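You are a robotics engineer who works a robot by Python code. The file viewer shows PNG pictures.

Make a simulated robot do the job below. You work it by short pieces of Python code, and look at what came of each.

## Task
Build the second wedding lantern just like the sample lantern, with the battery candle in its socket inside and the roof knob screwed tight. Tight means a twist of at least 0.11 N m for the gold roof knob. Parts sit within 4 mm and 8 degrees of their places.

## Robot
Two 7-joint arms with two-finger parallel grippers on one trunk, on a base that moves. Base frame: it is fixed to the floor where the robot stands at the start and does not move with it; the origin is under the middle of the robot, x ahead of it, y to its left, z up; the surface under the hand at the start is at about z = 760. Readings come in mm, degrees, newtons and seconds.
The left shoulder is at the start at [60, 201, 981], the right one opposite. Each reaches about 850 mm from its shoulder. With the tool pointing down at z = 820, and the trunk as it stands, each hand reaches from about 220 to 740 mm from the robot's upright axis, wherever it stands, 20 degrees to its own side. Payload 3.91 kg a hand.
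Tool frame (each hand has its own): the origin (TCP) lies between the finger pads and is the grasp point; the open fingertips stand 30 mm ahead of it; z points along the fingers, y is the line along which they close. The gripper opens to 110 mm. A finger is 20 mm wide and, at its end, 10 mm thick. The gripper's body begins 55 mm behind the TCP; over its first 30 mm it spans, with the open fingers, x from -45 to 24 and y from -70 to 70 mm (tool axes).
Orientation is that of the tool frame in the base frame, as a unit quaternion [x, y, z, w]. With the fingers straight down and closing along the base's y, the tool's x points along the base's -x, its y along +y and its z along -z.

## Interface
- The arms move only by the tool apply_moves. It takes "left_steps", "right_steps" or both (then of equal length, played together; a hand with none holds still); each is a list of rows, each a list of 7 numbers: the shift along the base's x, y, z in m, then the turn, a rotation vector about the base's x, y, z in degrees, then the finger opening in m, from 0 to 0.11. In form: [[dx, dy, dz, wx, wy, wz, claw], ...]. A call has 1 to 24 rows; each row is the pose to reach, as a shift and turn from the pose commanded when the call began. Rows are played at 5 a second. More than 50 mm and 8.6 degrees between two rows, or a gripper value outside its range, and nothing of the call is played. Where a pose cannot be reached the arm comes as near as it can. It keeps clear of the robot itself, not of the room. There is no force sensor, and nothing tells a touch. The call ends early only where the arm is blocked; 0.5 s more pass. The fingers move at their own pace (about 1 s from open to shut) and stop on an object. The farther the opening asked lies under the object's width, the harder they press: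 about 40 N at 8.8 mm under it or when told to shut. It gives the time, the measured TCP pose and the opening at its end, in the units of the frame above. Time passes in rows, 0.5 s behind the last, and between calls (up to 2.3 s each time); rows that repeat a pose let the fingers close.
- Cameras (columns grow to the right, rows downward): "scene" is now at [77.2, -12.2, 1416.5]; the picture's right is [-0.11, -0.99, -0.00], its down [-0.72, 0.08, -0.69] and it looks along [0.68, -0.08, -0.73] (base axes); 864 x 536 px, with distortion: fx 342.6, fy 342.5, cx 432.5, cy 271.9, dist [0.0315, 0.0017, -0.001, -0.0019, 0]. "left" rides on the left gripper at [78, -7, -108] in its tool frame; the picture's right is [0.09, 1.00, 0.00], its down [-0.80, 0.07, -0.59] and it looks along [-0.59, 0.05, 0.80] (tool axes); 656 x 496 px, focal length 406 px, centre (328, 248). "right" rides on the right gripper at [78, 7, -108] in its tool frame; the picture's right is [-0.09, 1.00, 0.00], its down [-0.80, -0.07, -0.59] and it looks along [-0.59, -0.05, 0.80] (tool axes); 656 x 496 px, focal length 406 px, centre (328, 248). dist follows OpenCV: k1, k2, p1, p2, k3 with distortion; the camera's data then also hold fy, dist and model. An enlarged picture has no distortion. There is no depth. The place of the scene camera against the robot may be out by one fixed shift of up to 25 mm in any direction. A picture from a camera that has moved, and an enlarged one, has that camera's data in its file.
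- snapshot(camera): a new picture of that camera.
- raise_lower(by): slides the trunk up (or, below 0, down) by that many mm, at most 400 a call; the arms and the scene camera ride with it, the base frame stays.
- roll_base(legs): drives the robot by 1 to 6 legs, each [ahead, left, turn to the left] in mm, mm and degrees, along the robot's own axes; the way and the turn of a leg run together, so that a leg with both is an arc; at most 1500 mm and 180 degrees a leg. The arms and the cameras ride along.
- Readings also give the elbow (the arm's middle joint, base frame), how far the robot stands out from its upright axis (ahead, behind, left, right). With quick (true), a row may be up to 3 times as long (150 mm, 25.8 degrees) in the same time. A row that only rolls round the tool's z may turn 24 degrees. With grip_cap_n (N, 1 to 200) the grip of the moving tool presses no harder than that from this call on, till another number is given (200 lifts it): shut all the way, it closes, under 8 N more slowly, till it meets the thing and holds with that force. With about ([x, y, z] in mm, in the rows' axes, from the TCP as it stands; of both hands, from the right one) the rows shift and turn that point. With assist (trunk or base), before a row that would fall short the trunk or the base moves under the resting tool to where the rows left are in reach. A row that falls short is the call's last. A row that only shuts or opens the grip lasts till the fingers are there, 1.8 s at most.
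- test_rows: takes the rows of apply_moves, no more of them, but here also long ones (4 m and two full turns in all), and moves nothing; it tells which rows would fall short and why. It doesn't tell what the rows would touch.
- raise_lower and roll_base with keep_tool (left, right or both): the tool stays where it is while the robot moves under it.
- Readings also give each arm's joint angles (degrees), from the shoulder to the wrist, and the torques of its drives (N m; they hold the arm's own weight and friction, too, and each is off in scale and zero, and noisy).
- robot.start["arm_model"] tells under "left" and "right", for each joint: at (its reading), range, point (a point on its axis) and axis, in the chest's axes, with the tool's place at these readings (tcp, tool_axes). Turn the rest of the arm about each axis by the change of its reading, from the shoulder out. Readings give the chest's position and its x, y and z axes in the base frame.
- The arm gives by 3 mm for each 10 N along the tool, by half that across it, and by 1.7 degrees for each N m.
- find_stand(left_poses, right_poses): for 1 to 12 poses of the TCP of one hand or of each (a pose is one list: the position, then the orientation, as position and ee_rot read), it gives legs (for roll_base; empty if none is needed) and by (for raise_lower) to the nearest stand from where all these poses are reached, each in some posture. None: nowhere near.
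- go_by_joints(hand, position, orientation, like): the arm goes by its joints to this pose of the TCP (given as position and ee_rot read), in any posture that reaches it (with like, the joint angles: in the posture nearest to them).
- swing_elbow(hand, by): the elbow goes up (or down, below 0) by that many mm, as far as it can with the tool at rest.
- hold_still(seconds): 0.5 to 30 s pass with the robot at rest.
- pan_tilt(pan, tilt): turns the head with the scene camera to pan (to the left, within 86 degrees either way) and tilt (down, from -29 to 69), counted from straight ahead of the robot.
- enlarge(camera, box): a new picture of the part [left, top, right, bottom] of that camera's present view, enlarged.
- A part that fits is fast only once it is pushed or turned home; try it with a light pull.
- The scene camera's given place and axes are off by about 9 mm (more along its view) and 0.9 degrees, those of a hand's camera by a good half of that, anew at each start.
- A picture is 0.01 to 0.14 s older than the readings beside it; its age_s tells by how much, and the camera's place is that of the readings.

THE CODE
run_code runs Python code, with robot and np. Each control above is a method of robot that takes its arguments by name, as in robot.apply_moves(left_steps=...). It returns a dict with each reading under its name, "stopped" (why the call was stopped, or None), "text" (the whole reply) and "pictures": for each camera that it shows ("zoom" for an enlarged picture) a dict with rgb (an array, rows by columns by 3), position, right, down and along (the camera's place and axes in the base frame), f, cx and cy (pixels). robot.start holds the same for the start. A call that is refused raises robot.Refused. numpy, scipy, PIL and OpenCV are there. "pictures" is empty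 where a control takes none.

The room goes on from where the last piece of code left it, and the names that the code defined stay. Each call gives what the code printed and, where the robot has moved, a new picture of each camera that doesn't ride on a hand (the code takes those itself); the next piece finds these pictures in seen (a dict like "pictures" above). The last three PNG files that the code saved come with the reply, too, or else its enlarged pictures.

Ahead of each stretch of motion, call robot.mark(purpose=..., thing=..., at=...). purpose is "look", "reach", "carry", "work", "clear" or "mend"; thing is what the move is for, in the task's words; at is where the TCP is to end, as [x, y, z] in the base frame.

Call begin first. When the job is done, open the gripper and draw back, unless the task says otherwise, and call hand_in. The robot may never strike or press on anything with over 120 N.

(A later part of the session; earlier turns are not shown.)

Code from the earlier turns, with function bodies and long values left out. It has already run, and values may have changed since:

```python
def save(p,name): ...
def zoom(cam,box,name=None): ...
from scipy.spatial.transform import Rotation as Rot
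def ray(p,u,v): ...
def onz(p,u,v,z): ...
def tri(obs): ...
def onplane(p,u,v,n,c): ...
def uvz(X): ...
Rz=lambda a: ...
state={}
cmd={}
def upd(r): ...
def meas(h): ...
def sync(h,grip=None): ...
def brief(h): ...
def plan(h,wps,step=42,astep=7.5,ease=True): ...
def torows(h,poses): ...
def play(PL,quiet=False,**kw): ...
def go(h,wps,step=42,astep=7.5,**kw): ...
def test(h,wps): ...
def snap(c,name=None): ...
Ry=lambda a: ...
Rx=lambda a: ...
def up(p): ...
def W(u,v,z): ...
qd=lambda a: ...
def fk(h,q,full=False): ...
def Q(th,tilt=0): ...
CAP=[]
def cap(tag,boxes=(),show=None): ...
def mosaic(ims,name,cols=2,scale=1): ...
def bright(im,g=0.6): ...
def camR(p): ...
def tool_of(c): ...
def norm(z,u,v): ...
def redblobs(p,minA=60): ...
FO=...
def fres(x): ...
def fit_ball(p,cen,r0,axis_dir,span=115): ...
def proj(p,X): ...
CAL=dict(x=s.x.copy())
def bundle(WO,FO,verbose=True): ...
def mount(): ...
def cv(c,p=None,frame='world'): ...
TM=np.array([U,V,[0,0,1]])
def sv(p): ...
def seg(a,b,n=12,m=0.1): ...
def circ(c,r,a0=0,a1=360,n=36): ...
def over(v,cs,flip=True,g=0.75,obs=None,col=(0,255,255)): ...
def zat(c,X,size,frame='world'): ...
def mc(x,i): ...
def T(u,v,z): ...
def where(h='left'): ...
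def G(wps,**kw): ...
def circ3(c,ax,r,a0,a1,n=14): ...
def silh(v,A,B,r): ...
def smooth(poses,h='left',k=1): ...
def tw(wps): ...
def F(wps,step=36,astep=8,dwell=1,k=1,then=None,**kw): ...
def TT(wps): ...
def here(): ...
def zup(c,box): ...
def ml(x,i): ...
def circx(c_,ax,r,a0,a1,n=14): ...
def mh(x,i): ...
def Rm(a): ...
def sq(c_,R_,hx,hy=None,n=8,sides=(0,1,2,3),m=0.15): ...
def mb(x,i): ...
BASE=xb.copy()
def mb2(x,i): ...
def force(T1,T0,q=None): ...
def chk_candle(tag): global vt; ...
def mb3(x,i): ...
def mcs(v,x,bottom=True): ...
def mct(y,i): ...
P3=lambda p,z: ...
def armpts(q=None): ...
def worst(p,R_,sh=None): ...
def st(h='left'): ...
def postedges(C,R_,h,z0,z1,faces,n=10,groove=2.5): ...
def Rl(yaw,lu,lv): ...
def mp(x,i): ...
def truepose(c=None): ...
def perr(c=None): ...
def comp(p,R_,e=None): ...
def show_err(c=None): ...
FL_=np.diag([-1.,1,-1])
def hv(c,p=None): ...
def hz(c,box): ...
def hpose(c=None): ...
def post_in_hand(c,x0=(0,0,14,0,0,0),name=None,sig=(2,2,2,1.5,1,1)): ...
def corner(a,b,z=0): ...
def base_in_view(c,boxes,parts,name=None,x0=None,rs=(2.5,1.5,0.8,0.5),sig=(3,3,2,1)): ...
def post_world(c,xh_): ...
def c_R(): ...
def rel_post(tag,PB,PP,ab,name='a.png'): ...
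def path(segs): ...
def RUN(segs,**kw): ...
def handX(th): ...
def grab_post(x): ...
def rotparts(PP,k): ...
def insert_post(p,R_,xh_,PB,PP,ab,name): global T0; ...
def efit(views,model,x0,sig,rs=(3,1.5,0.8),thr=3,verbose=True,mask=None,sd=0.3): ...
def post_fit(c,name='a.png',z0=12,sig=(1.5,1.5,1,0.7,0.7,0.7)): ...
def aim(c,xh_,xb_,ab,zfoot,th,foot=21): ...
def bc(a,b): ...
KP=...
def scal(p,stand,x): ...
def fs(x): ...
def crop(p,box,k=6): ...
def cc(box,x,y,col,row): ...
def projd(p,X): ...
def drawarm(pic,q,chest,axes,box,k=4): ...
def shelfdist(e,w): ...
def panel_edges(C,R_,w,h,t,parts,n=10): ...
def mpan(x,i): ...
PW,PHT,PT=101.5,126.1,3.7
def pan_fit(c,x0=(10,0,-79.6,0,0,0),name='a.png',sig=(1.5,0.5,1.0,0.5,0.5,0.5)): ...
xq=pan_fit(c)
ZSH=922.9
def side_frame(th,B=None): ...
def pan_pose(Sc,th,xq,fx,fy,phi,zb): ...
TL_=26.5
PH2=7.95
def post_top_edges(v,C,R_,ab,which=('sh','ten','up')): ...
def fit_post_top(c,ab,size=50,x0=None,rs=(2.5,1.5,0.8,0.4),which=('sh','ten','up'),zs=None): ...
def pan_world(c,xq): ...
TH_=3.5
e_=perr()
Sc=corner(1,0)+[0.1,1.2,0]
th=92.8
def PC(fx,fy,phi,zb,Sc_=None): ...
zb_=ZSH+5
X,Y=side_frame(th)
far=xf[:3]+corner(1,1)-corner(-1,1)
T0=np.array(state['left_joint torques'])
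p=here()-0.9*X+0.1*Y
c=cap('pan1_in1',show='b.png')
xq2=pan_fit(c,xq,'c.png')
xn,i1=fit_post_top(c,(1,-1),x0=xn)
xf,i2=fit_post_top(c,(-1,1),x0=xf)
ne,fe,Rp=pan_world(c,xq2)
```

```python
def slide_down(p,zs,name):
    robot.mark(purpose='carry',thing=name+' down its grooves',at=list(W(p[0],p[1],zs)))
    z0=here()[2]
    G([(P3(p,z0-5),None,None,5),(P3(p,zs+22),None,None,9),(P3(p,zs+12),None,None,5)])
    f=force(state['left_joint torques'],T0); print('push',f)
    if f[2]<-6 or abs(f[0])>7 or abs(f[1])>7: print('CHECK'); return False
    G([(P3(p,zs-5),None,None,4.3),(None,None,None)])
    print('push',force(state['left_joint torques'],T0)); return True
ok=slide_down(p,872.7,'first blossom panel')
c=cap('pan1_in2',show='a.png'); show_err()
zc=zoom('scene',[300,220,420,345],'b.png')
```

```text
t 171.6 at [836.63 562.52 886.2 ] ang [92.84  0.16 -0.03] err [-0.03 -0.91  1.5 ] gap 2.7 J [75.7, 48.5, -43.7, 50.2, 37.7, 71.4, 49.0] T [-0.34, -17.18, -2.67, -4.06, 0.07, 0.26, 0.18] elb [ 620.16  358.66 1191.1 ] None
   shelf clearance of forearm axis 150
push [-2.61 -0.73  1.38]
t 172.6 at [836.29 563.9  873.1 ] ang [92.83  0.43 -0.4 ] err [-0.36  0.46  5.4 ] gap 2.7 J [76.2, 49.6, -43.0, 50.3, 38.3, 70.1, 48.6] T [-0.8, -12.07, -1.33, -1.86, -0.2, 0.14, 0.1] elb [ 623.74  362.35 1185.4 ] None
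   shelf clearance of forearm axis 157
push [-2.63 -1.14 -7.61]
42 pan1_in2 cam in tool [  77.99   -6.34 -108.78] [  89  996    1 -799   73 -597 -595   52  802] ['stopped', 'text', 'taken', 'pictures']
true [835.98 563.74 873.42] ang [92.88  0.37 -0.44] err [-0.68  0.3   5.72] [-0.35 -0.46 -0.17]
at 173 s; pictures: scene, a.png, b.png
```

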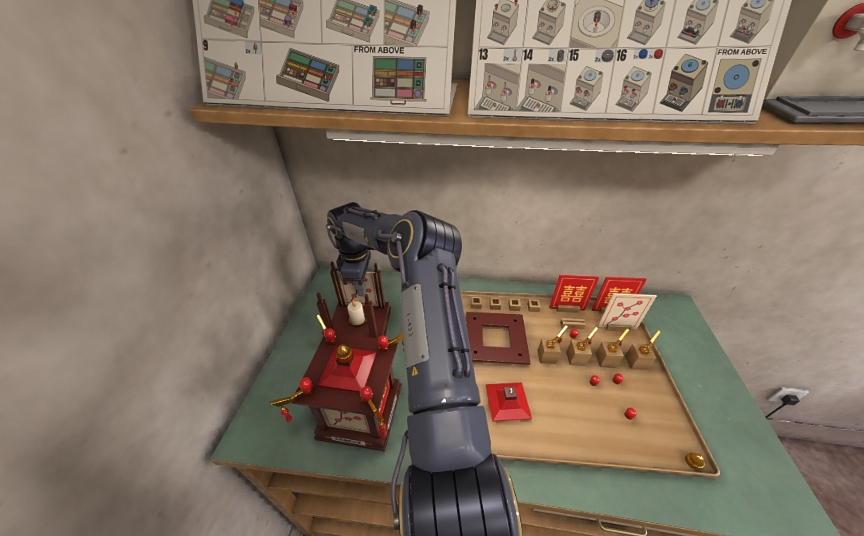

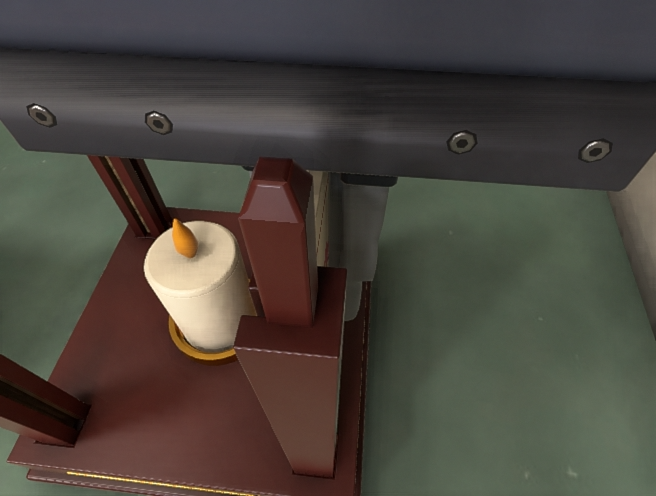

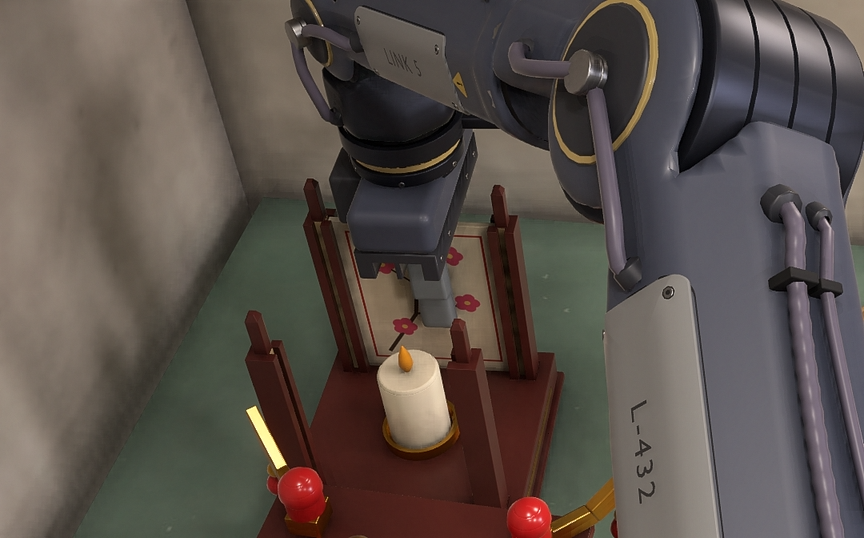

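```python
def slide(dv,du=0):
    x0,y0,h0=state['robot x, y, heading']; d=W(du,dv,0); a=np.radians(h0)
    leg=[float(d[0]*np.cos(a)+d[1]*np.sin(a)),float(-d[0]*np.sin(a)+d[1]*np.cos(a)),0]
    r=upd(robot.roll_base(legs=[leg]))
    x1,y1,h1=state['robot x, y, heading']; dR=Rz(h1-h0)
    for h in cmd:
        cmd[h][0]=dR.apply(cmd[h][0]-[x0,y0,0])+[x1,y1,0]; cmd[h][1]=dR*cmd[h][1]
    print('base',uvz(np.array([x1,y1,0])),h1,r['stopped'],'shoulder',armpts()[0]); st()
robot.mark(purpose='clear',thing='first blossom panel',at=list(W(790,430,965)))
G([(P3(p,871.5),None,None,8),(None,None,22)])
RUN([([(P3(p,890),None,22,9),(P3(p,962),None,22,16),((795,555,968),Q(90),24,18),((788,440,968),Q(85),26,28),((790,380,965),Q(62),28)],34,8.4,1,0)])
robot.mark(purpose='reach',thing='second blossom panel',at=list(W(856,-118,845)))
slide(-117)
zc=zoom('scene',[250,230,400,345],'b.png')
```

```text
t 173.5 at [836.57 564.55 871.5 ] ang [92.84  0.03  0.16] err [-0.08  1.11  0.  ] gap 21.9 J [76.0, 49.7, -43.2, 50.3, 37.9, 70.2, 49.0] T [-1.48, -17.49, -3.09, -4.03, -0.03, 0.02, 0.13] elb [ 623.74  359.12 1183.7 ] None
   shelf clearance of forearm axis 157
21 rows
t 178.3 at [790.4  379.47 964.9 ] ang [62.29 -0.25  0.03] err [ 0.4  -0.53 -0.1 ] gap 27.8 J [43.1, 24.4, -44.4, 81.2, 15.8, 61.2, 40.1] T [-2.28, -11.8, -1.41, -4.66, 0.14, 0.13, 0.1] elb [ 535.55  273.98 1320.3 ] None
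   shelf clearance of forearm axis 90
base [108.47 138.92   0.  ] -86.8 None shoulder [ 317.53  168.65 1064.19]
t 179.9 at [791.37 260.2  964.5 ] ang [62.04 -0.08  0.22] err [-0.53 -3.06 -0.5 ] gap 27.8 J [43.1, 24.4, -44.4, 81.1, 15.8, 61.2, 40.1] T [-3.01, -11.82, -1.66, -4.69, -0.06, 0.06, 0.11] elb [ 533.82  157.94 1319.  ] None
   shelf clearance of forearm axis 90
at 180 s; pictures: scene, b.png
```

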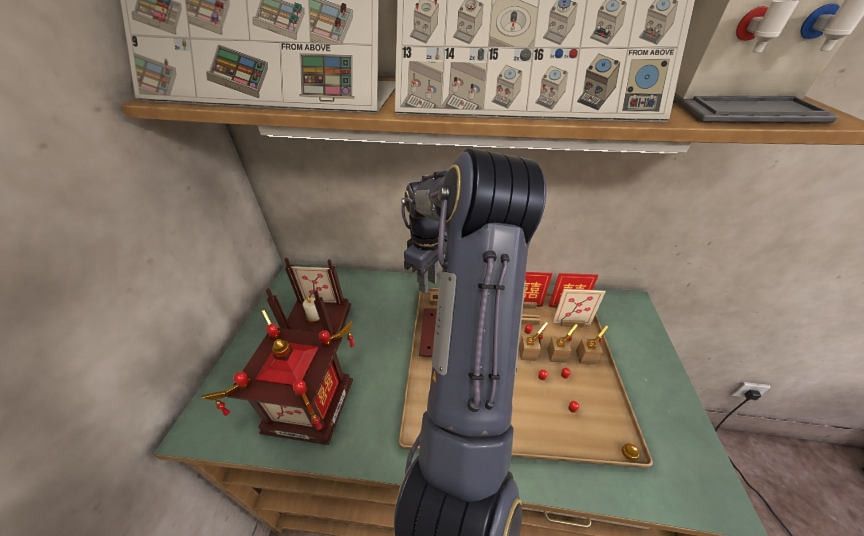

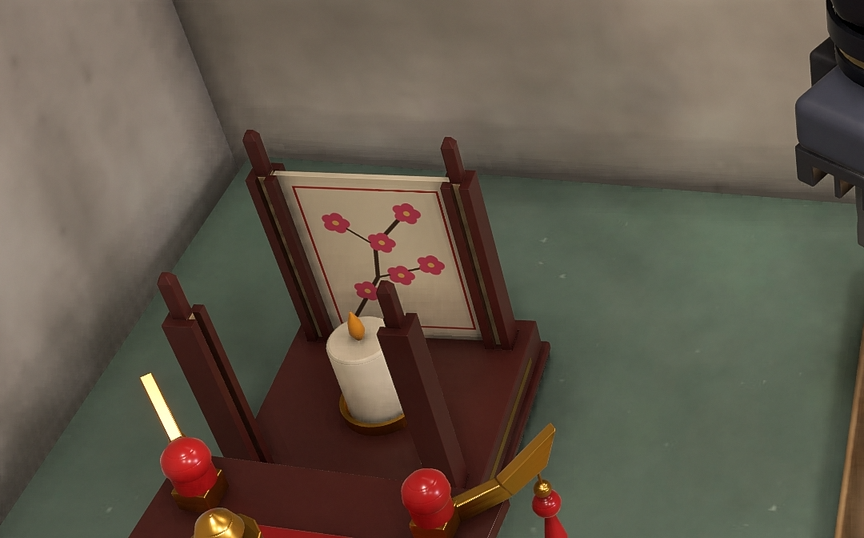

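```python
def pan_hover_fit(c,C0,th,name='a.png'):
    """panel in its stand, in world axes; C0 middle of its foot"""
    v=up(cv(c)); C0=np.array(C0,float)
    def geo(x):
        C=np.array(x[:3]);R_=Rm(x[3])@Rl(0,0,x[4]); return lambda a,b,z:C+R_@np.array([a*PW/2,b*PT/2,z*PHT])
    x0=np.r_[C0,th,0]; P_=geo(x0)
    def bx(q):
        l=int(np.clip(q[0]-60,0,536));t=int(np.clip(q[1]-45,0,406)); return [l,t,l+120,t+90]
    vs=[zup(c,bx(proj(v,P_(-1,0,0.8))[0])),zup(c,bx(proj(v,P_(0.9,0,1))[0]))]
    def m(x,i):
        P_=geo(x)
        if i==0: return [seg(P_(-1,b,1),P_(-0.7,b,1),8) for b in(-1,1)]+[seg(P_(-1,b,0),P_(-1,b,1),12) for b in(-1,1)]+[seg(P_(-1,-1,1),P_(-1,1,1),8,.2),seg(P_(-1,-1,0),P_(-1,1,0),6,.2)]
        return [seg(P_(0.5,b,1),P_(1,b,1),10) for b in(-1,1)]+[seg(P_(1,-1,1),P_(1,1,1),8,.2)]
    best=None; Y=handX(th+90); X=handX(th)
    for dy in(-3,0,3):
      for ln in(-1,1):
        for dx in(-2,2):
            x=efit(vs,m,np.r_[C0+dy*Y+dx*X,th,ln],[3,3,0.5,0.7,1],rs=(2,1.2,0.6),thr=1.5,verbose=False); sc=efit.q[0]*efit.q[1]
            if best is None or sc>best[0]: best=(sc,x)
    x=best[1]; print('panel',x,best[0]); mosaic([over(v,m(x,i),False,.8) for i,v in enumerate(vs)],name)
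    return x
th=92.6; C0=np.array([856.0,-127.3,765.5]); Pn=P3(C0-10*handX(th),938)
RUN([([((815,100,955),Q(80),30),(Pn+[-4,24,6],Q(th),30),(Pn,Q(th),30,10)],36,8.4,1,2)])
c=cap('pan2_hover',show='b.png'); show_err()
x=pan_hover_fit(c,C0,th)
```

```text
19 rows
t 183.7 at [ 854.73 -140.85  937.4 ] ang [92.74 -0.32  0.05] err [-1.72 -3.56 -0.6 ] gap 29.9 J [20.0, 60.0, -44.3, 32.3, 22.2, 81.9, 116.2] T [-8.18, -16.77, -1.14, -5.14, 0.09, 0.08, 0.14] elb [ 571.89  -20.16 1190.4 ] None
   shelf clearance of forearm axis 126
43 pan2_hover cam in tool [  77.17   -7.83 -108.74] [  89  996    2 -800   72 -596 -594   51  803] ['stopped', 'text', 'taken', 'pictures']
true [ 855.18 -140.62  937.67] ang [92.76 -0.32 -0.  ] err [-1.28 -3.33 -0.33] [0.32 0.01 0.16]
panel [ 856.83 -125.23  765.65   92.43   -0.73] 72.0
at 184 s; pictures: scene, b.png, a.png
```

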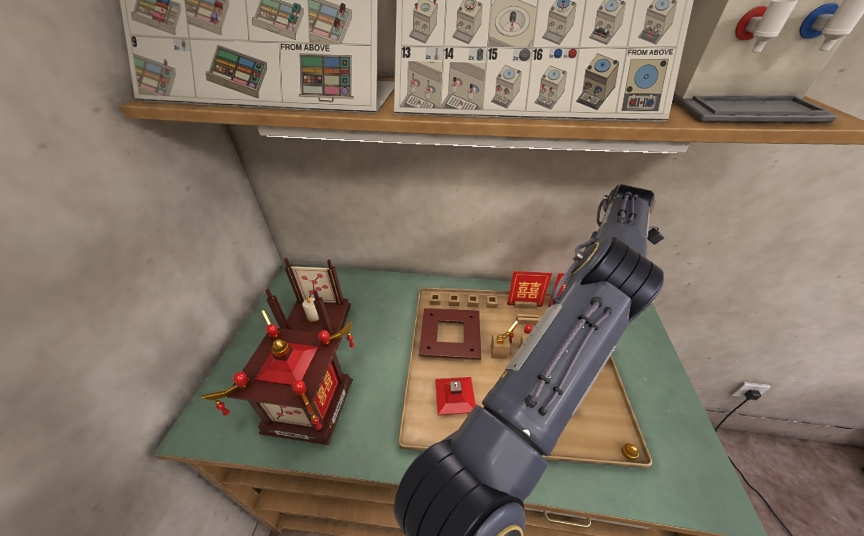

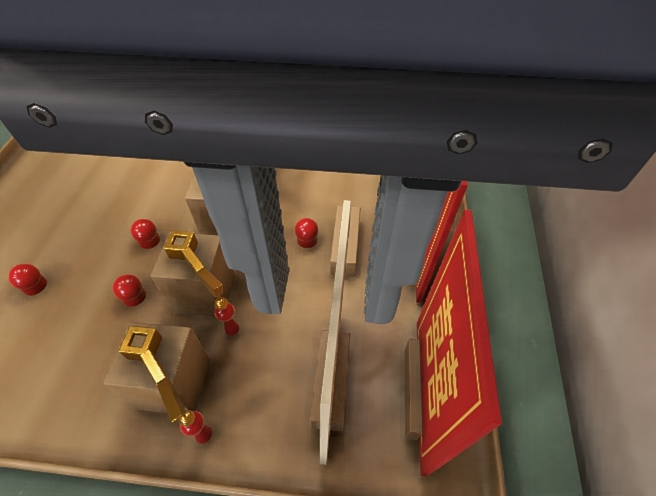

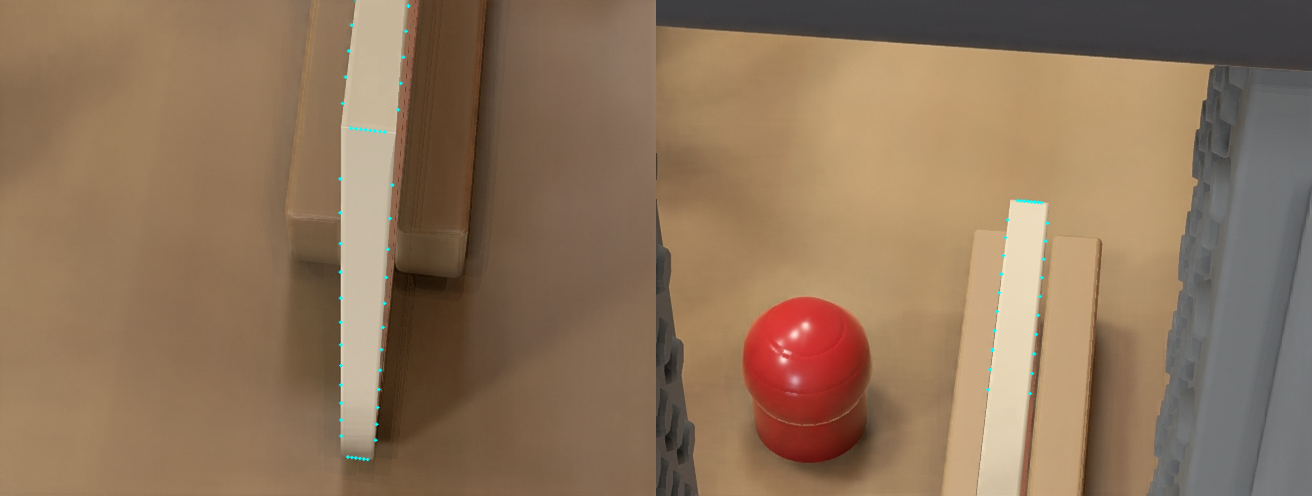

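```python
def caps_seen(c,names=('cA','cB','cC')):
    p=c['pic']; v=cv(c); out={}
    for n in names:
        X=np.array(KP[n],float); q=proj(v,X)[0]; d=np.linalg.norm(X-v['position'])
        if not(15<q[0]<640 and 15<q[1]<300): continue
        ad=(proj(v,X+[0,0,10])-proj(v,X))[0]
        nn,ar,sd_=fit_ball(p,q,9.6*406/d,ad); Xn=onz(v,*(nn*406+[328,248]),780); out[n]=Xn; print(n,Xn,Xn-X,'sd %.2f'%sd_)
    return out
caps_seen(c)
cmd['left'][0]=cmd['left'][0]+W(-0.9,-3.1,-0.3)
def grab_panel(x,th):
    p=P3(x[:3]-10*handX(th),844.5)
    robot.mark(purpose='reach',thing='panel in its stand',at=list(W(*p)))
    G([(P3(p,915),Q(th),30,9),(P3(p,862),None,28,14),(p,None,22,6),(None,None,None),(None,None,0)],grip_cap_n=40)
    return p
p=grab_panel(x,92.45)
robot.mark(purpose='carry',thing='second blossom panel to the front grooves',at=list(W(729,557,873)))
G([(p+[0,0,18],None,0,6),(p+[0,0,40],None,0,11),(None,None,None)])
c=cap('pan2_held',show='b.png'); show_err()
xq=pan_fit(c)
```

```text
cA [684.22 -28.56 780.  ] [ 4.92 -1.46  0.  ] sd 0.10
cB [695.22 -82.88 780.  ] [ 4.82 -1.58  0.  ] sd 0.10
cC [612.95 -85.34 780.  ] [ 5.05 -1.64  0.  ] sd 0.14
t 187.0 at [ 855.76 -133.44  843.  ] ang [92.68 -0.32  0.05] err [-1.51  1.78 -1.5 ] gap 3.0 J [22.9, 66.5, -42.2, 36.0, 23.3, 71.5, 114.6] T [-7.83, -17.31, -1.63, -5.28, -0.1, -0.12, 0.13] elb [ 578.81  -23.21 1148.6 ] None
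   shelf clearance of forearm axis 192
t 188.6 at [ 855.07 -137.38  884.9 ] ang [92.68 -0.32  0.05] err [-2.19 -2.15  0.4 ] gap 2.8 J [21.2, 63.0, -42.8, 35.8, 22.3, 75.3, 115.2] T [-8.19, -16.91, -1.3, -5.22, 0.04, 0.11, 0.14] elb [ 576.68  -20.29 1171.9 ] None
   shelf clearance of forearm axis 163
44 pan2_held cam in tool [  77.22   -8.36 -109.04] [  89  996    1 -800   72 -595 -593   52  803] ['stopped', 'text', 'taken', 'pictures']
true [ 855.74 -137.18  885.31] ang [92.7  -0.3   0.03] err [-1.52 -1.95  0.81] [0.3  0.05 0.25]
fit [  9.17   0.02 -79.18  -0.07   0.63   0.22] n 95 inl 1.00 med 0.01
at 189 s; pictures: scene, b.png, a.png
```

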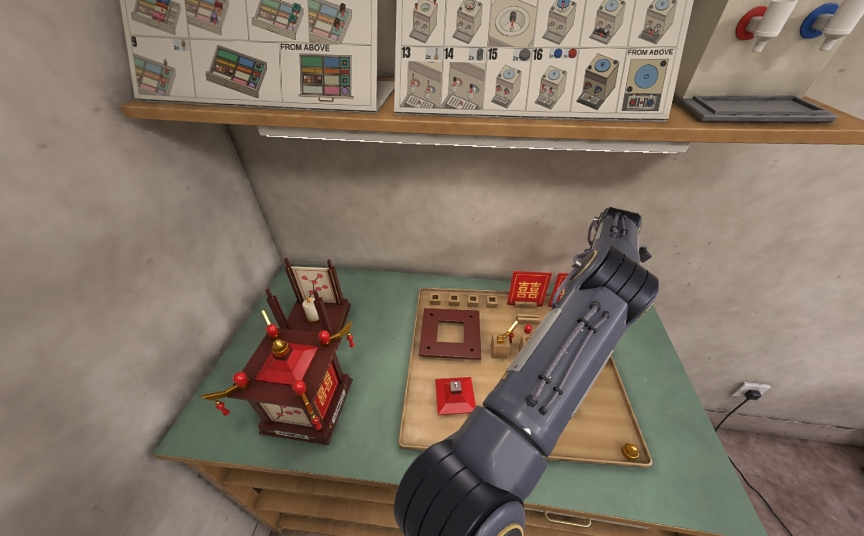

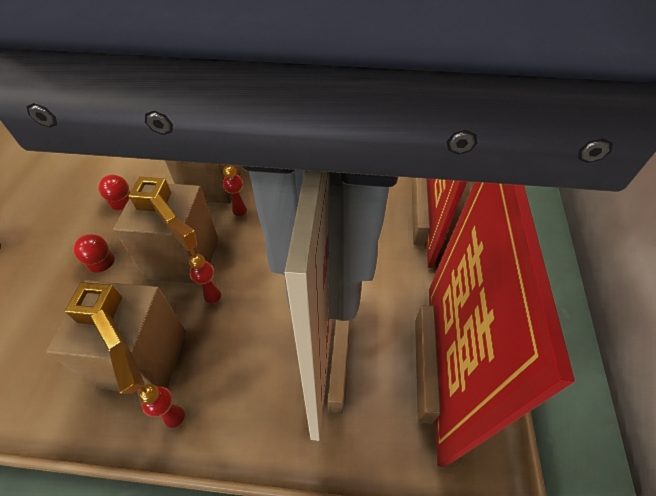

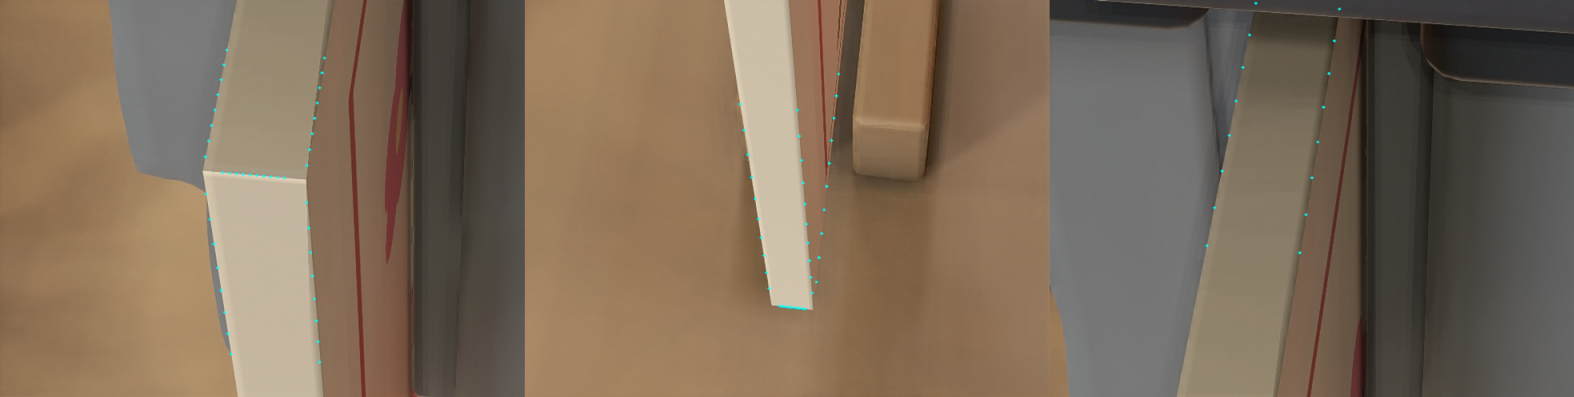

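```python
KP['cD']=onz(cv(CAP[36]),655-383,495-396,780)
print(KP['cD'])
WO2=[]
for k in (0,1,2,3,6,36,37,38,43,44):
    c=CAP[k]; p_=c['pic']; v=cv(c)
    for n in('cA','cB','cC','cD'):
        X=np.array(KP[n],float); q=proj(v,X)[0]; d=np.linalg.norm(X-v['position'])
        if not(20<q[0]<636 and 20<q[1]<300): continue
        ad=(proj(v,X+[0,0,10])-proj(v,X))[0]
        try: nn,ar,sd_=fit_ball(p_,q,9.6*406/d,ad)
        except Exception as ex: continue
        dia=2*np.sin(ar)*d
        if sd_<0.2 and 18<dia<20.5:
            WO2.append((k,n,nn)); print(k,n,(onz(v,*(nn*406+[328,248]),780)-X)[:2],'dia %.2f sd %.2f'%(dia,sd_))
s,Xs=bundle(WO2,FO)
```

```text
[816.41  -4.61 780.  ]
0 cD [-2.34 -0.51] dia 18.98 sd 0.16
1 cB [ 0.72 -0.06] dia 18.97 sd 0.11
1 cC [ 0.79 -0.15] dia 19.06 sd 0.13
code22:14: RuntimeWarning: invalid value encountered in scalar divide
  tt=(w*t).sum()/w.sum(); ds.append(c+tt*d)
2 cA [-0.45  0.84] dia 18.92 sd 0.11
2 cC [-0.21  0.92] dia 18.99 sd 0.08
3 cA [0.21 0.18] dia 18.98 sd 0.10
3 cC [ 0.25 -0.  ] dia 19.07 sd 0.07
6 cC [0.15 0.18] dia 18.98 sd 0.10
36 cA [2.81 1.06] dia 19.30 sd 0.17
36 cD [ 0.22 -0.32] dia 18.96 sd 0.16
37 cD [0.07 0.16] dia 19.00 sd 0.18
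38 cD [ 0.62 -0.3 ] dia 19.06 sd 0.13
43 cA [ 4.92 -1.46] dia 18.99 sd 0.10
43 cB [ 4.82 -1.58] dia 19.11 sd 0.10
43 cC [ 5.05 -1.64] dia 19.21 sd 0.14
43 cD [ 2.04 -2.47] dia 18.72 sd 0.10
44 cB [ 3.92 -1.27] dia 19.17 sd 0.10
cal [-0.4  -2.16  2.25 -0.09  0.11 -0.77  0.69  9.56] sd [0.69 0.28 0.62 0.09 0.17 0.07 0.23 0.17] rms 0.4076878859325723
pose corr {0: [0.35, 0.03, 0.04, 0.0, -0.08, 0.04], 1: [-0.12, 0.1, -0.08, 0.02, 0.02, -0.0], 2: [-0.01, -0.63, 0.19, -0.06, -0.01, -0.03], 3: [0.02, -0.02, -0.01, -0.0, 0.0, -0.0], 6: [-0.17, 0.03, -0.14, 0.01, 0.01, -0.0], 36: [0.01, -0.01, 0.04, -0.0, 0.0, -0.01], 37: [0.34, -0.17, -0.03, -0.01, -0.02, 0.0], 38: [-0.1, 0.19, -0.03, 0.01, 0.01, -0.0], 43: [-0.39, 0.47, 0.09, 0.06, 0.06, -0.01], 44: [0.07, -0.04, -0.07, -0.01, -0.01, -0.0]}
cA [681.21 -26.42 777.81]
cB [692.26 -81.28 777.84]
cC [609.08 -83.62 778.14]
cD [816.74  -5.29 777.95]
at 189 s; pictures: none, as the robot has not moved
```

```python
CAL['x']=s.x[:8].copy(); KP.update(Xs)
xq=pan_fit(CAP[-1],xq,None)
cmd['left'][0]=cmd['left'][0]+W(-0.8,-0.3,0.2)
th=92.8; Sc=corner(-1,0)
p1,q1=pan_pose(Sc,th,xq,40,-2,-20,ZSH+5); print(p1,worst(p1,q1),worst((775,450,975),q1))
RUN([([((853,-70,915),Q(93),0,22),((840,100,950),Q(97),0),((778,330,972),q1,0),((778,430,975),q1,0,28),((776,520,975),q1,0,22),(P3(p1,980),q1,0,14)],34,8.4,1,0),
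     ([(p1-[0,0,0.7],q1,0,8)],8,3,0,1)])
c=cap('pan2_skew',show='b.png'); show_err()
xn,i1=fit_post_top(c,(-1,-1),rs=(4,2.5,1.5,0.8,0.4)); xf,i2=fit_post_top(c,(1,1),rs=(4,2.5,1.5,0.8,0.4))
mosaic([i1,i2],'a.png')
```

```text
fit [  8.98   0.09 -79.1   -0.09   0.75   0.09] n 95 inl 1.00 med 0.01
[ 751.34  552.33 1007.  ] (598, 76) (549, 94)
37 rows
t 196.6 at [ 750.74  555.1  1005.9 ] ang [112.93  -0.08   0.08] err [-0.6   2.77 -0.4 ] gap 2.8 J [91.1, 39.3, -44.7, 45.9, 37.7, 85.2, 56.5] T [0.77, -16.99, -2.84, -4.26, 0.09, 0.0, 0.05] elb [ 574.14  294.91 1237.1 ] None
   shelf clearance of forearm axis 78
45 pan2_skew cam in tool [  78.79   -6.69 -109.32] [  87  996    2 -801   72 -595 -593   50  804] ['stopped', 'text', 'taken', 'pictures']
true [ 750.92  554.49 1006.44] ang [112.92  -0.05   0.01] err [-0.42  2.16  0.14] [0.05 0.03 0.12]
post (-1, -1) [728.4  513.78 922.42   2.61] off nominal [-2.35  1.4 ] inl 0.93 n 42
post (1, 1) [833.37 629.19 922.5    2.69] off nominal [-1.87  1.57] inl 0.98 n 43
at 197 s; pictures: scene, b.png, a.png
```

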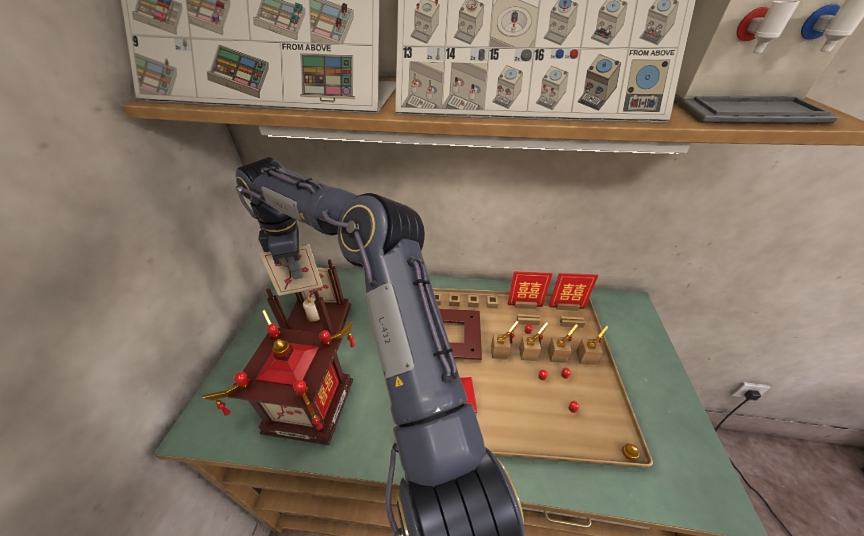

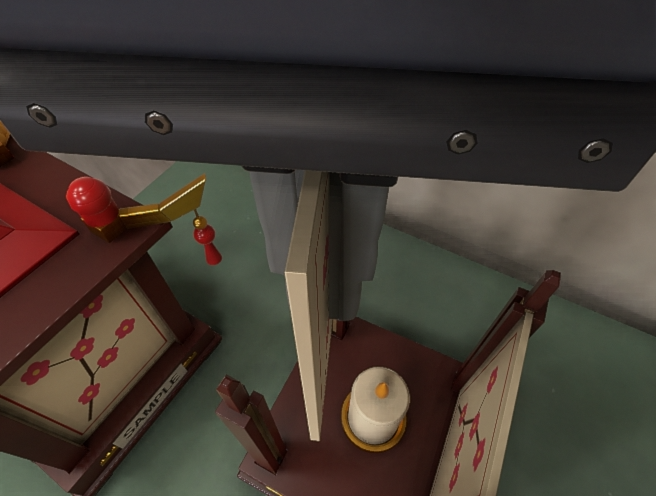

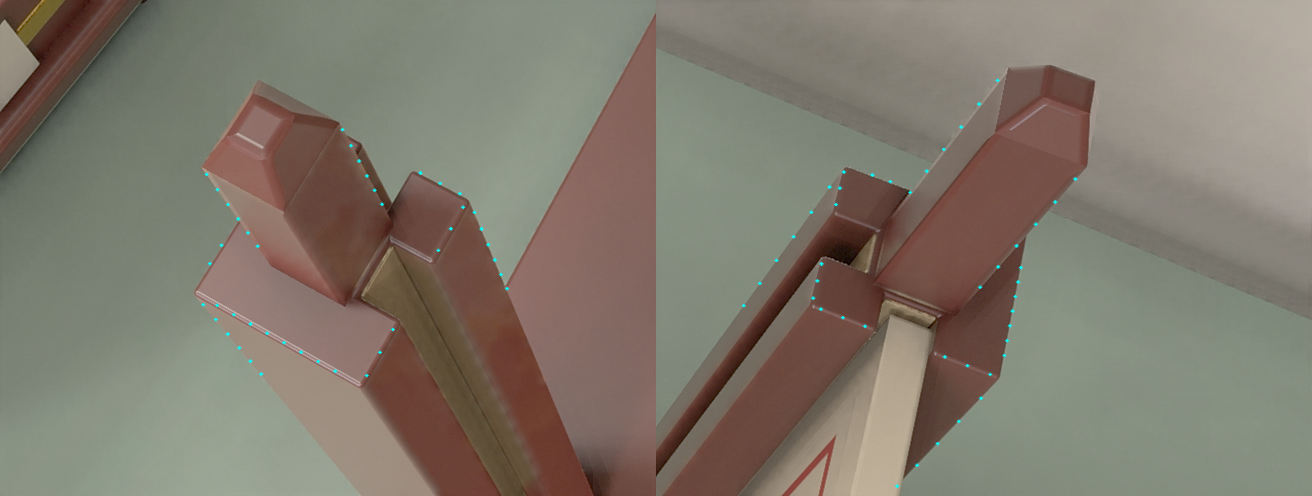

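```python
def pan_cmd(Sc,th,xq,fx,fy,phi,zb,e):
    X,Y=side_frame(th); Rp=Rm(th-phi); Rh=Rp@Rl(0,xq[4],xq[5]).T
    C=P3(Sc+fx*X+fy*Y,zb)-Rp@[PW/2,0,0]
    return C-Rh@xq[:3]-e[0],Rz(-np.degrees(e[1].as_rotvec()[2]))*Rot.from_matrix(TM.T@Rh@FL_)
def line_up(Sc,th,xq,sgn,near,other,far,xn,xf,tag):
    e=perr(); zb=ZSH+5
    G([(*pan_cmd(Sc,th,xq,fx,0,sgn*ph,zb,e),0,s_) for fx,ph,s_ in((49,12,5),(51.6,7,4),(51.6,0,3),(50.6,0,3))]+[(None,None,None)],astep=2.5)
    c=cap(tag,show='b.png'); show_err()
    return check_line(c,th,xq,near,other,far,xn,xf)
def check_line(c,th,xq,near,other,far,xn,xf):
    xn,i1=fit_post_top(c,near,x0=xn); xf,i2=fit_post_top(c,other,x0=xf)
    mosaic([i1,i2],'a.png')
    ne,fe,Rp=pan_world(c,xq); X,Y=side_frame(th)
    a,b=(ne-xn[:3])@X,(ne-xn[:3])@Y
    print('near end from post axis: along %.2f (want 4.25) across %.2f height %.1f'%(a,b,ne[2]-xn[2]))
    fp=xf[:3]+corner(*far)-corner(*other); a2,b2=(fp-fe)@X,(fe-fp)@Y
    print('far end: along %.2f across %.2f'%(a2,b2),'lean',Rp[:2,2]*57.3)
    return xn,xf,(a,b,a2,b2)
Sc=corner(-1,0)+[-2.2,1.5,0]
xn,xf,al=line_up(Sc,th,xq,-1,(-1,-1),(1,1),(-1,1),xn,xf,'pan2_line')
```

```text
t 199.0 at [ 726.99  557.66 1007.5 ] ang [92.83 -0.64  0.11] err [-0.    1.15  0.76] gap 2.8 J [90.7, 36.1, -44.4, 52.4, 35.7, 82.1, 33.2] T [0.87, -16.63, -3.1, -4.36, -0.07, 0.02, 0.14] elb [ 571.26  288.37 1253.3 ] None
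   shelf clearance of forearm axis 88
46 pan2_line cam in tool [  77.56   -8.15 -107.89] [  88  996    1 -802   71 -593 -591   52  805] ['stopped', 'text', 'taken', 'pictures']
true [ 727.59  557.61 1007.27] ang [92.84 -0.53  0.08] err [0.6  1.1  0.53] [-0.22 -0.02  0.16]
post (-1, -1) [728.17 511.61 921.99   2.98] off nominal [-2.59 -0.77] inl 0.97 n 29
post (1, 1) [835.5  629.51 922.98   2.94] off nominal [0.25 1.89] inl 0.89 n 18
near end from post axis: along 4.94 (want 4.25) across -1.42 height 6.5
far end: along 6.07 across 1.45 lean [-0.02  0.22]
at 199 s; pictures: scene, b.png, a.png
```

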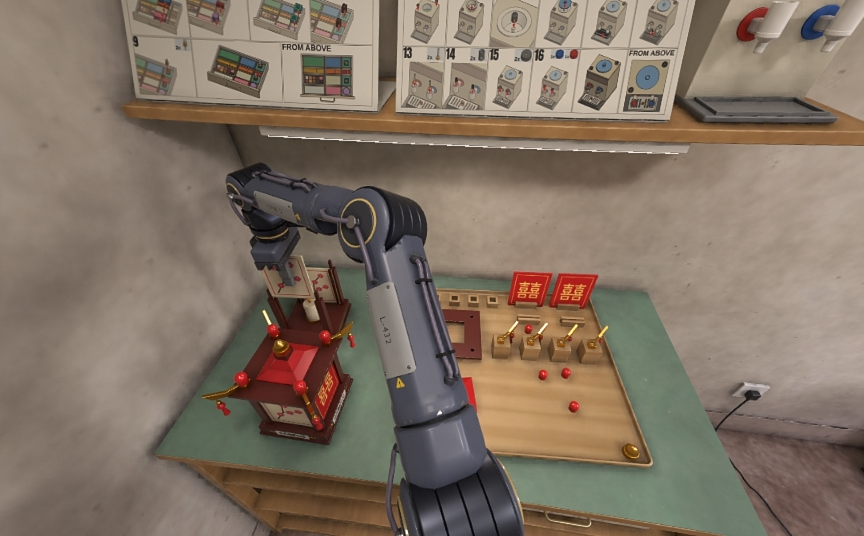

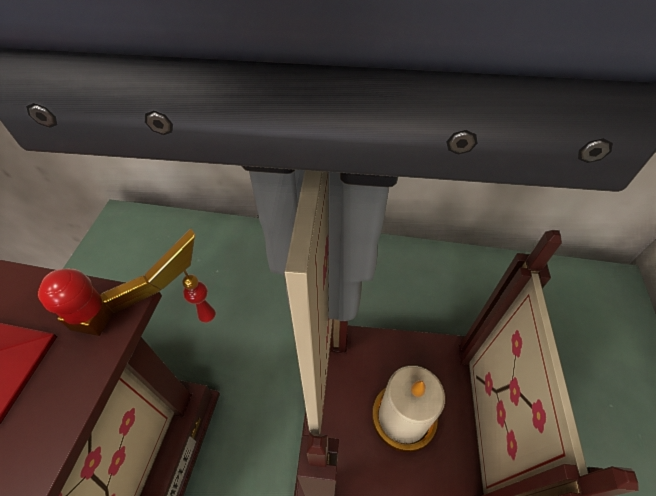

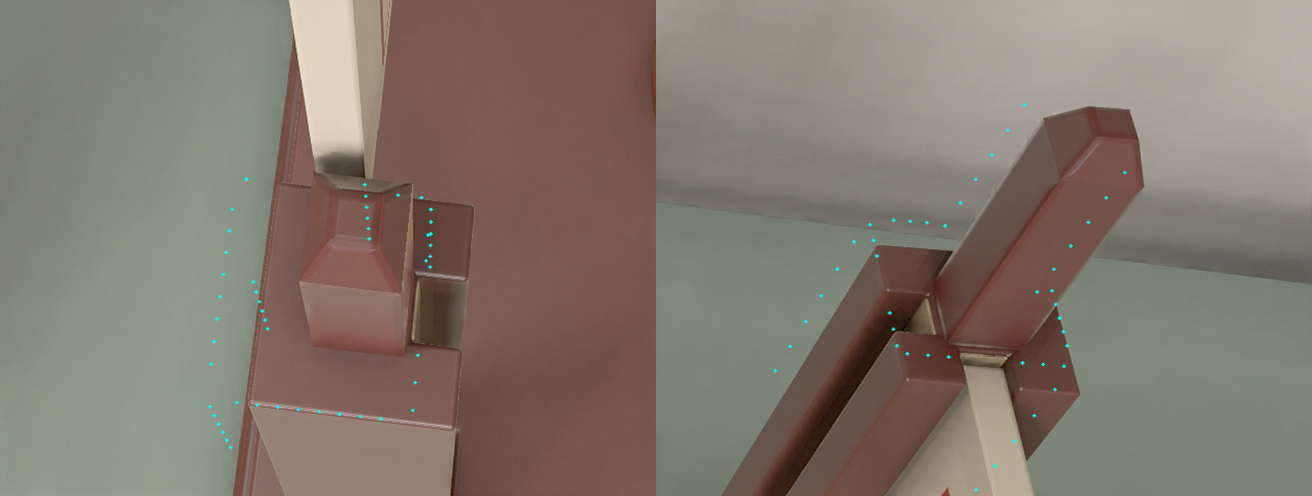

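```python
def fit_post_top(c,ab,size=50,x0=None,which=('sh','ten','up'),zs=None,span=3,rs=None):
    C0=corner(*ab); C0[2]=ZSH if zs is None else zs
    if x0 is not None: C0=np.array(x0[:3],float)
    v=up(zat(c,C0+[0,0,8],size))
    Rr=Rm(BASE[3]); frozen=post_top_edges(v,C0,Rr,ab,which)
    def m(x,i):
        R_=Rl(x[3],0,0)@Rr.T; return [(np.array(x[:3])+(P_-C0)@R_.T,T_@R_.T) for P_,T_ in frozen]
    best=None
    for du in(-span,0,span):
        for dv in(-span,0,span):
            x=efit([v],m,[*(C0+[du,dv,0]),BASE[3]],[3,3,1.2,0.7],rs=(2,1.2,0.6,0.4),thr=1.0,verbose=False); sc=efit.q[0]*efit.q[1]
            if best is None or sc>best[0]: best=(sc,x)
    x=best[1]; print('post',ab,x,'off nominal',x[:2]-corner(*ab)[:2],'inliers %d'%best[0])
    return x,over(v,m(x,0),False,.55)
c=CAP[-1]
xn,xf,al=check_line(c,th,xq,(-1,-1),(1,1),(-1,1),None,None)
xq2=pan_fit(c,xq,'c.png')
```

```text
post (-1, -1) [731.54 511.55 923.23   2.4 ] off nominal [ 0.79 -0.83] inliers 49
post (1, 1) [836.12 626.97 922.2    2.63] off nominal [ 0.88 -0.65] inliers 41
near end from post axis: along 5.17 (want 4.25) across 1.95 height 5.2
far end: along 3.51 across 1.95 lean [-0.02  0.22]
fit [  9.85   0.08 -78.81  -0.18   0.37   0.05] n 96 inl 0.98 med 0.02
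at 199 s; pictures: a.png, c.png
```

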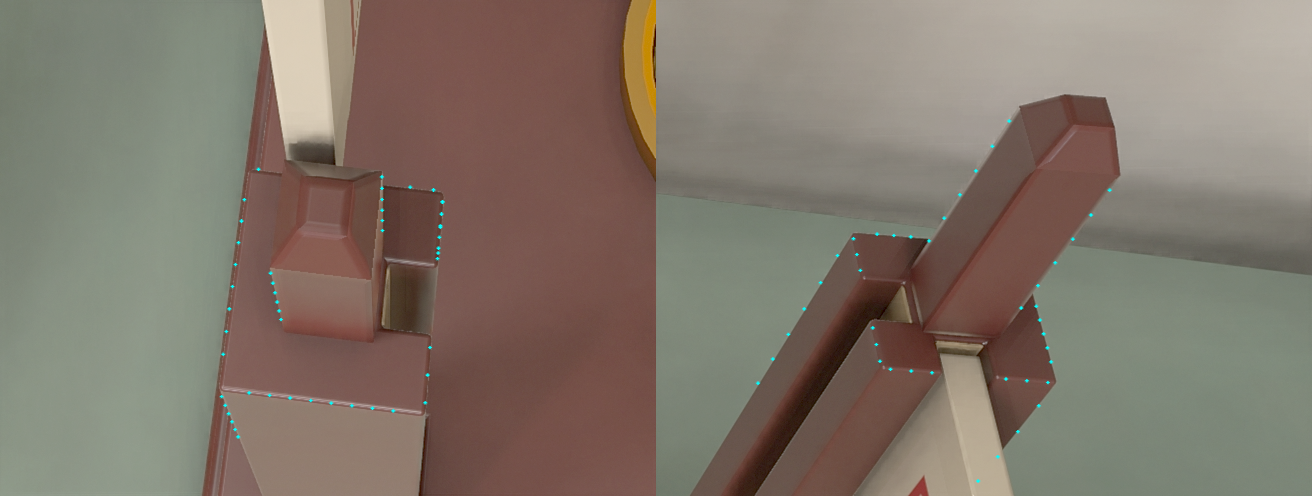

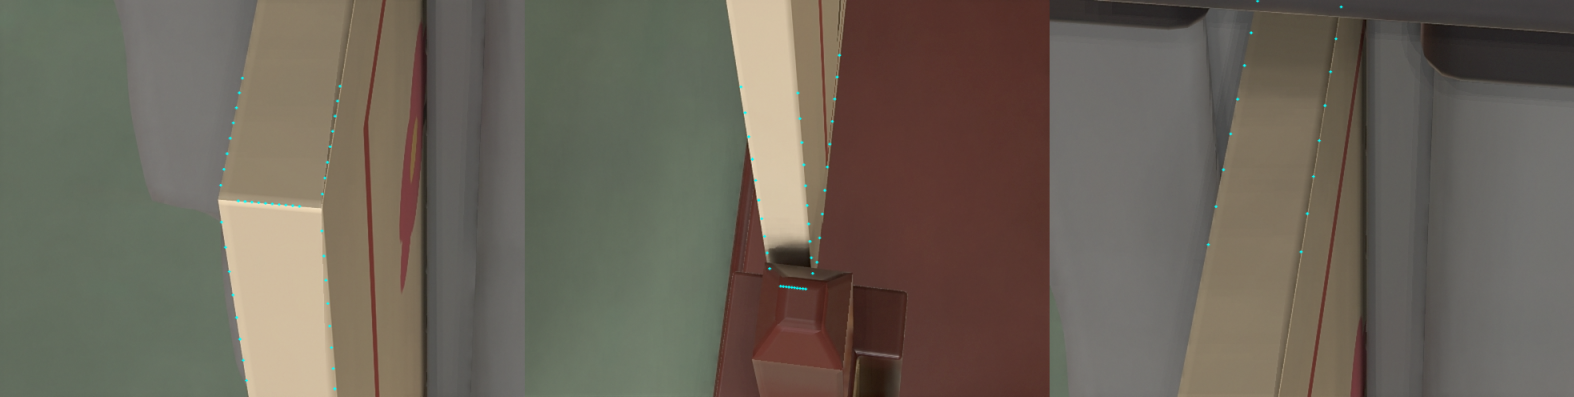

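```python
X,Y=side_frame(th)
def nudge(al,dz=-1.5):
    a,b,a2,b2=al; X,Y=side_frame(th)
    p=here()-((a-a2)/2*0.5+(a-4.25)*0.5)*X-(b+b2)/2*Y+[0,0,dz]; return p
p=nudge(al); G([(p,None,None),(None,None,None)])
c=cap('pan2_line2')
xn,xf,al=check_line(c,th,xq,(-1,-1),(1,1),(-1,1),xn,xf)
```

```text
t 199.6 at [ 727.72  557.2  1005.7 ] ang [92.83 -0.8   0.13] err [-1.27  1.47  0.46] gap 2.8 J [90.6, 36.2, -44.4, 52.4, 35.7, 81.9, 33.4] T [0.98, -16.11, -3.03, -4.56, -0.01, 0.01, 0.12] elb [ 570.09  290.49 1251.3 ] None
   shelf clearance of forearm axis 88
47 pan2_line2 cam in tool [  77.28   -8.95 -108.31] [  89  996    1 -802   72 -593 -590   52  805] ['stopped', 'text', 'taken', 'pictures']
post (-1, -1) [731.49 512.49 922.67   2.79] off nominal [0.74 0.11] inliers 48
post (1, 1) [836.23 628.69 921.31   2.65] off nominal [0.98 1.07] inliers 41
near end from post axis: along 4.07 (want 4.25) across 0.86 height 4.1
far end: along 5.38 across 1.09 lean [0.01 0.06]
at 200 s; pictures: scene, a.png
```

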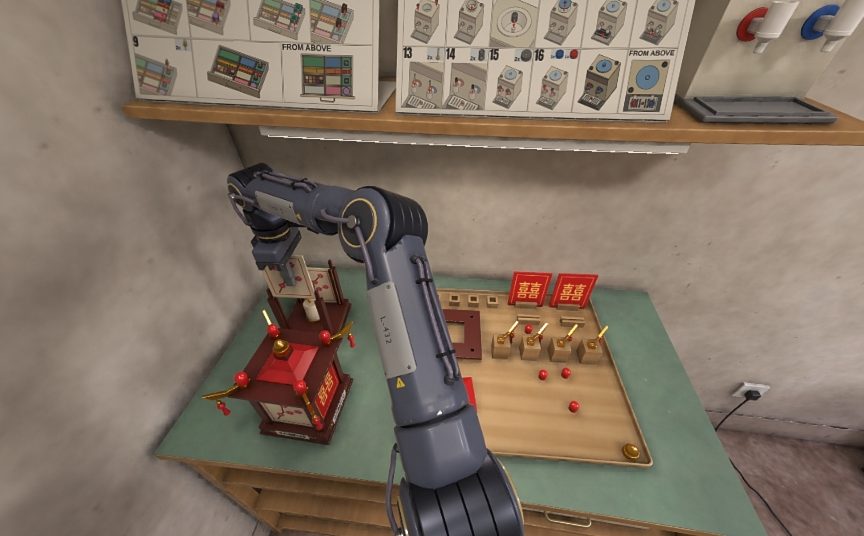

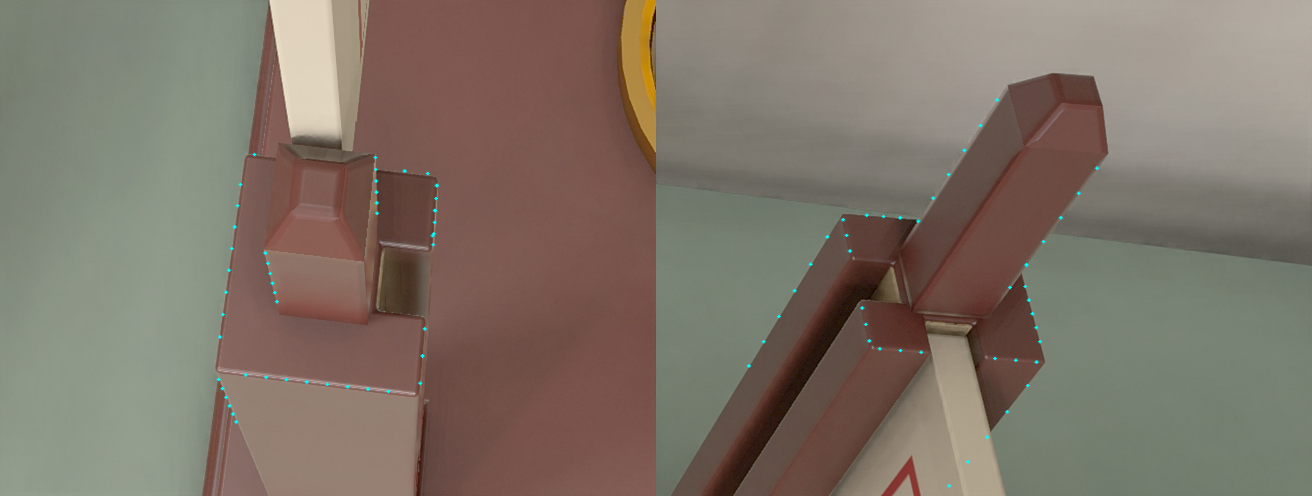

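```python
def enter(p,near,other,far,tag):
    global T0,xn,xf,xq2
    T0=np.array(state['left_joint torques'])
    G([(p,None,None),(p-[0,0,11],None,None,2.2),(None,None,None)])
    f=force(state['left_joint torques'],T0); print('push',f)
    c=cap(tag,show='b.png'); xq2=pan_fit(c,xq,None)
    xn,xf,al=check_line(c,th,xq2,near,other,far,xn,xf)
    return f
p=nudge(al,-0.5)
f=enter(p,(-1,-1),(1,1),(-1,1),'pan2_in1')
```

```text
t 201.2 at [729.57 558.48 994.9 ] ang [92.83 -0.8   0.13] err [-0.36  2.29  1.16] gap 2.8 J [90.5, 37.2, -44.1, 52.9, 36.0, 80.6, 33.3] T [1.09, -16.69, -3.18, -4.26, 0.05, 0.08, 0.08] elb [ 571.34  288.72 1247.5 ] None
   shelf clearance of forearm axis 98
push [-1.05 -0.86  1.06]
48 pan2_in1 cam in tool [  78.09   -7.54 -108.12] [  89  996    0 -802   72 -594 -591   53  805] ['stopped', 'text', 'taken', 'pictures']
fit [  8.71   0.09 -78.84   0.06   0.79   0.09] n 87 inl 0.99 med 0.01
post (-1, -1) [731.34 513.04 923.12   2.91] off nominal [0.59 0.66] inliers 49
post (1, 1) [835.85 629.89 921.77   2.76] off nominal [0.61 2.27] inliers 40
near end from post axis: along 4.11 (want 4.25) across -0.57 height -7.0
far end: along 6.00 across -0.25 lean [0.02 0.07]
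at 201 s; pictures: scene, b.png, a.png
```

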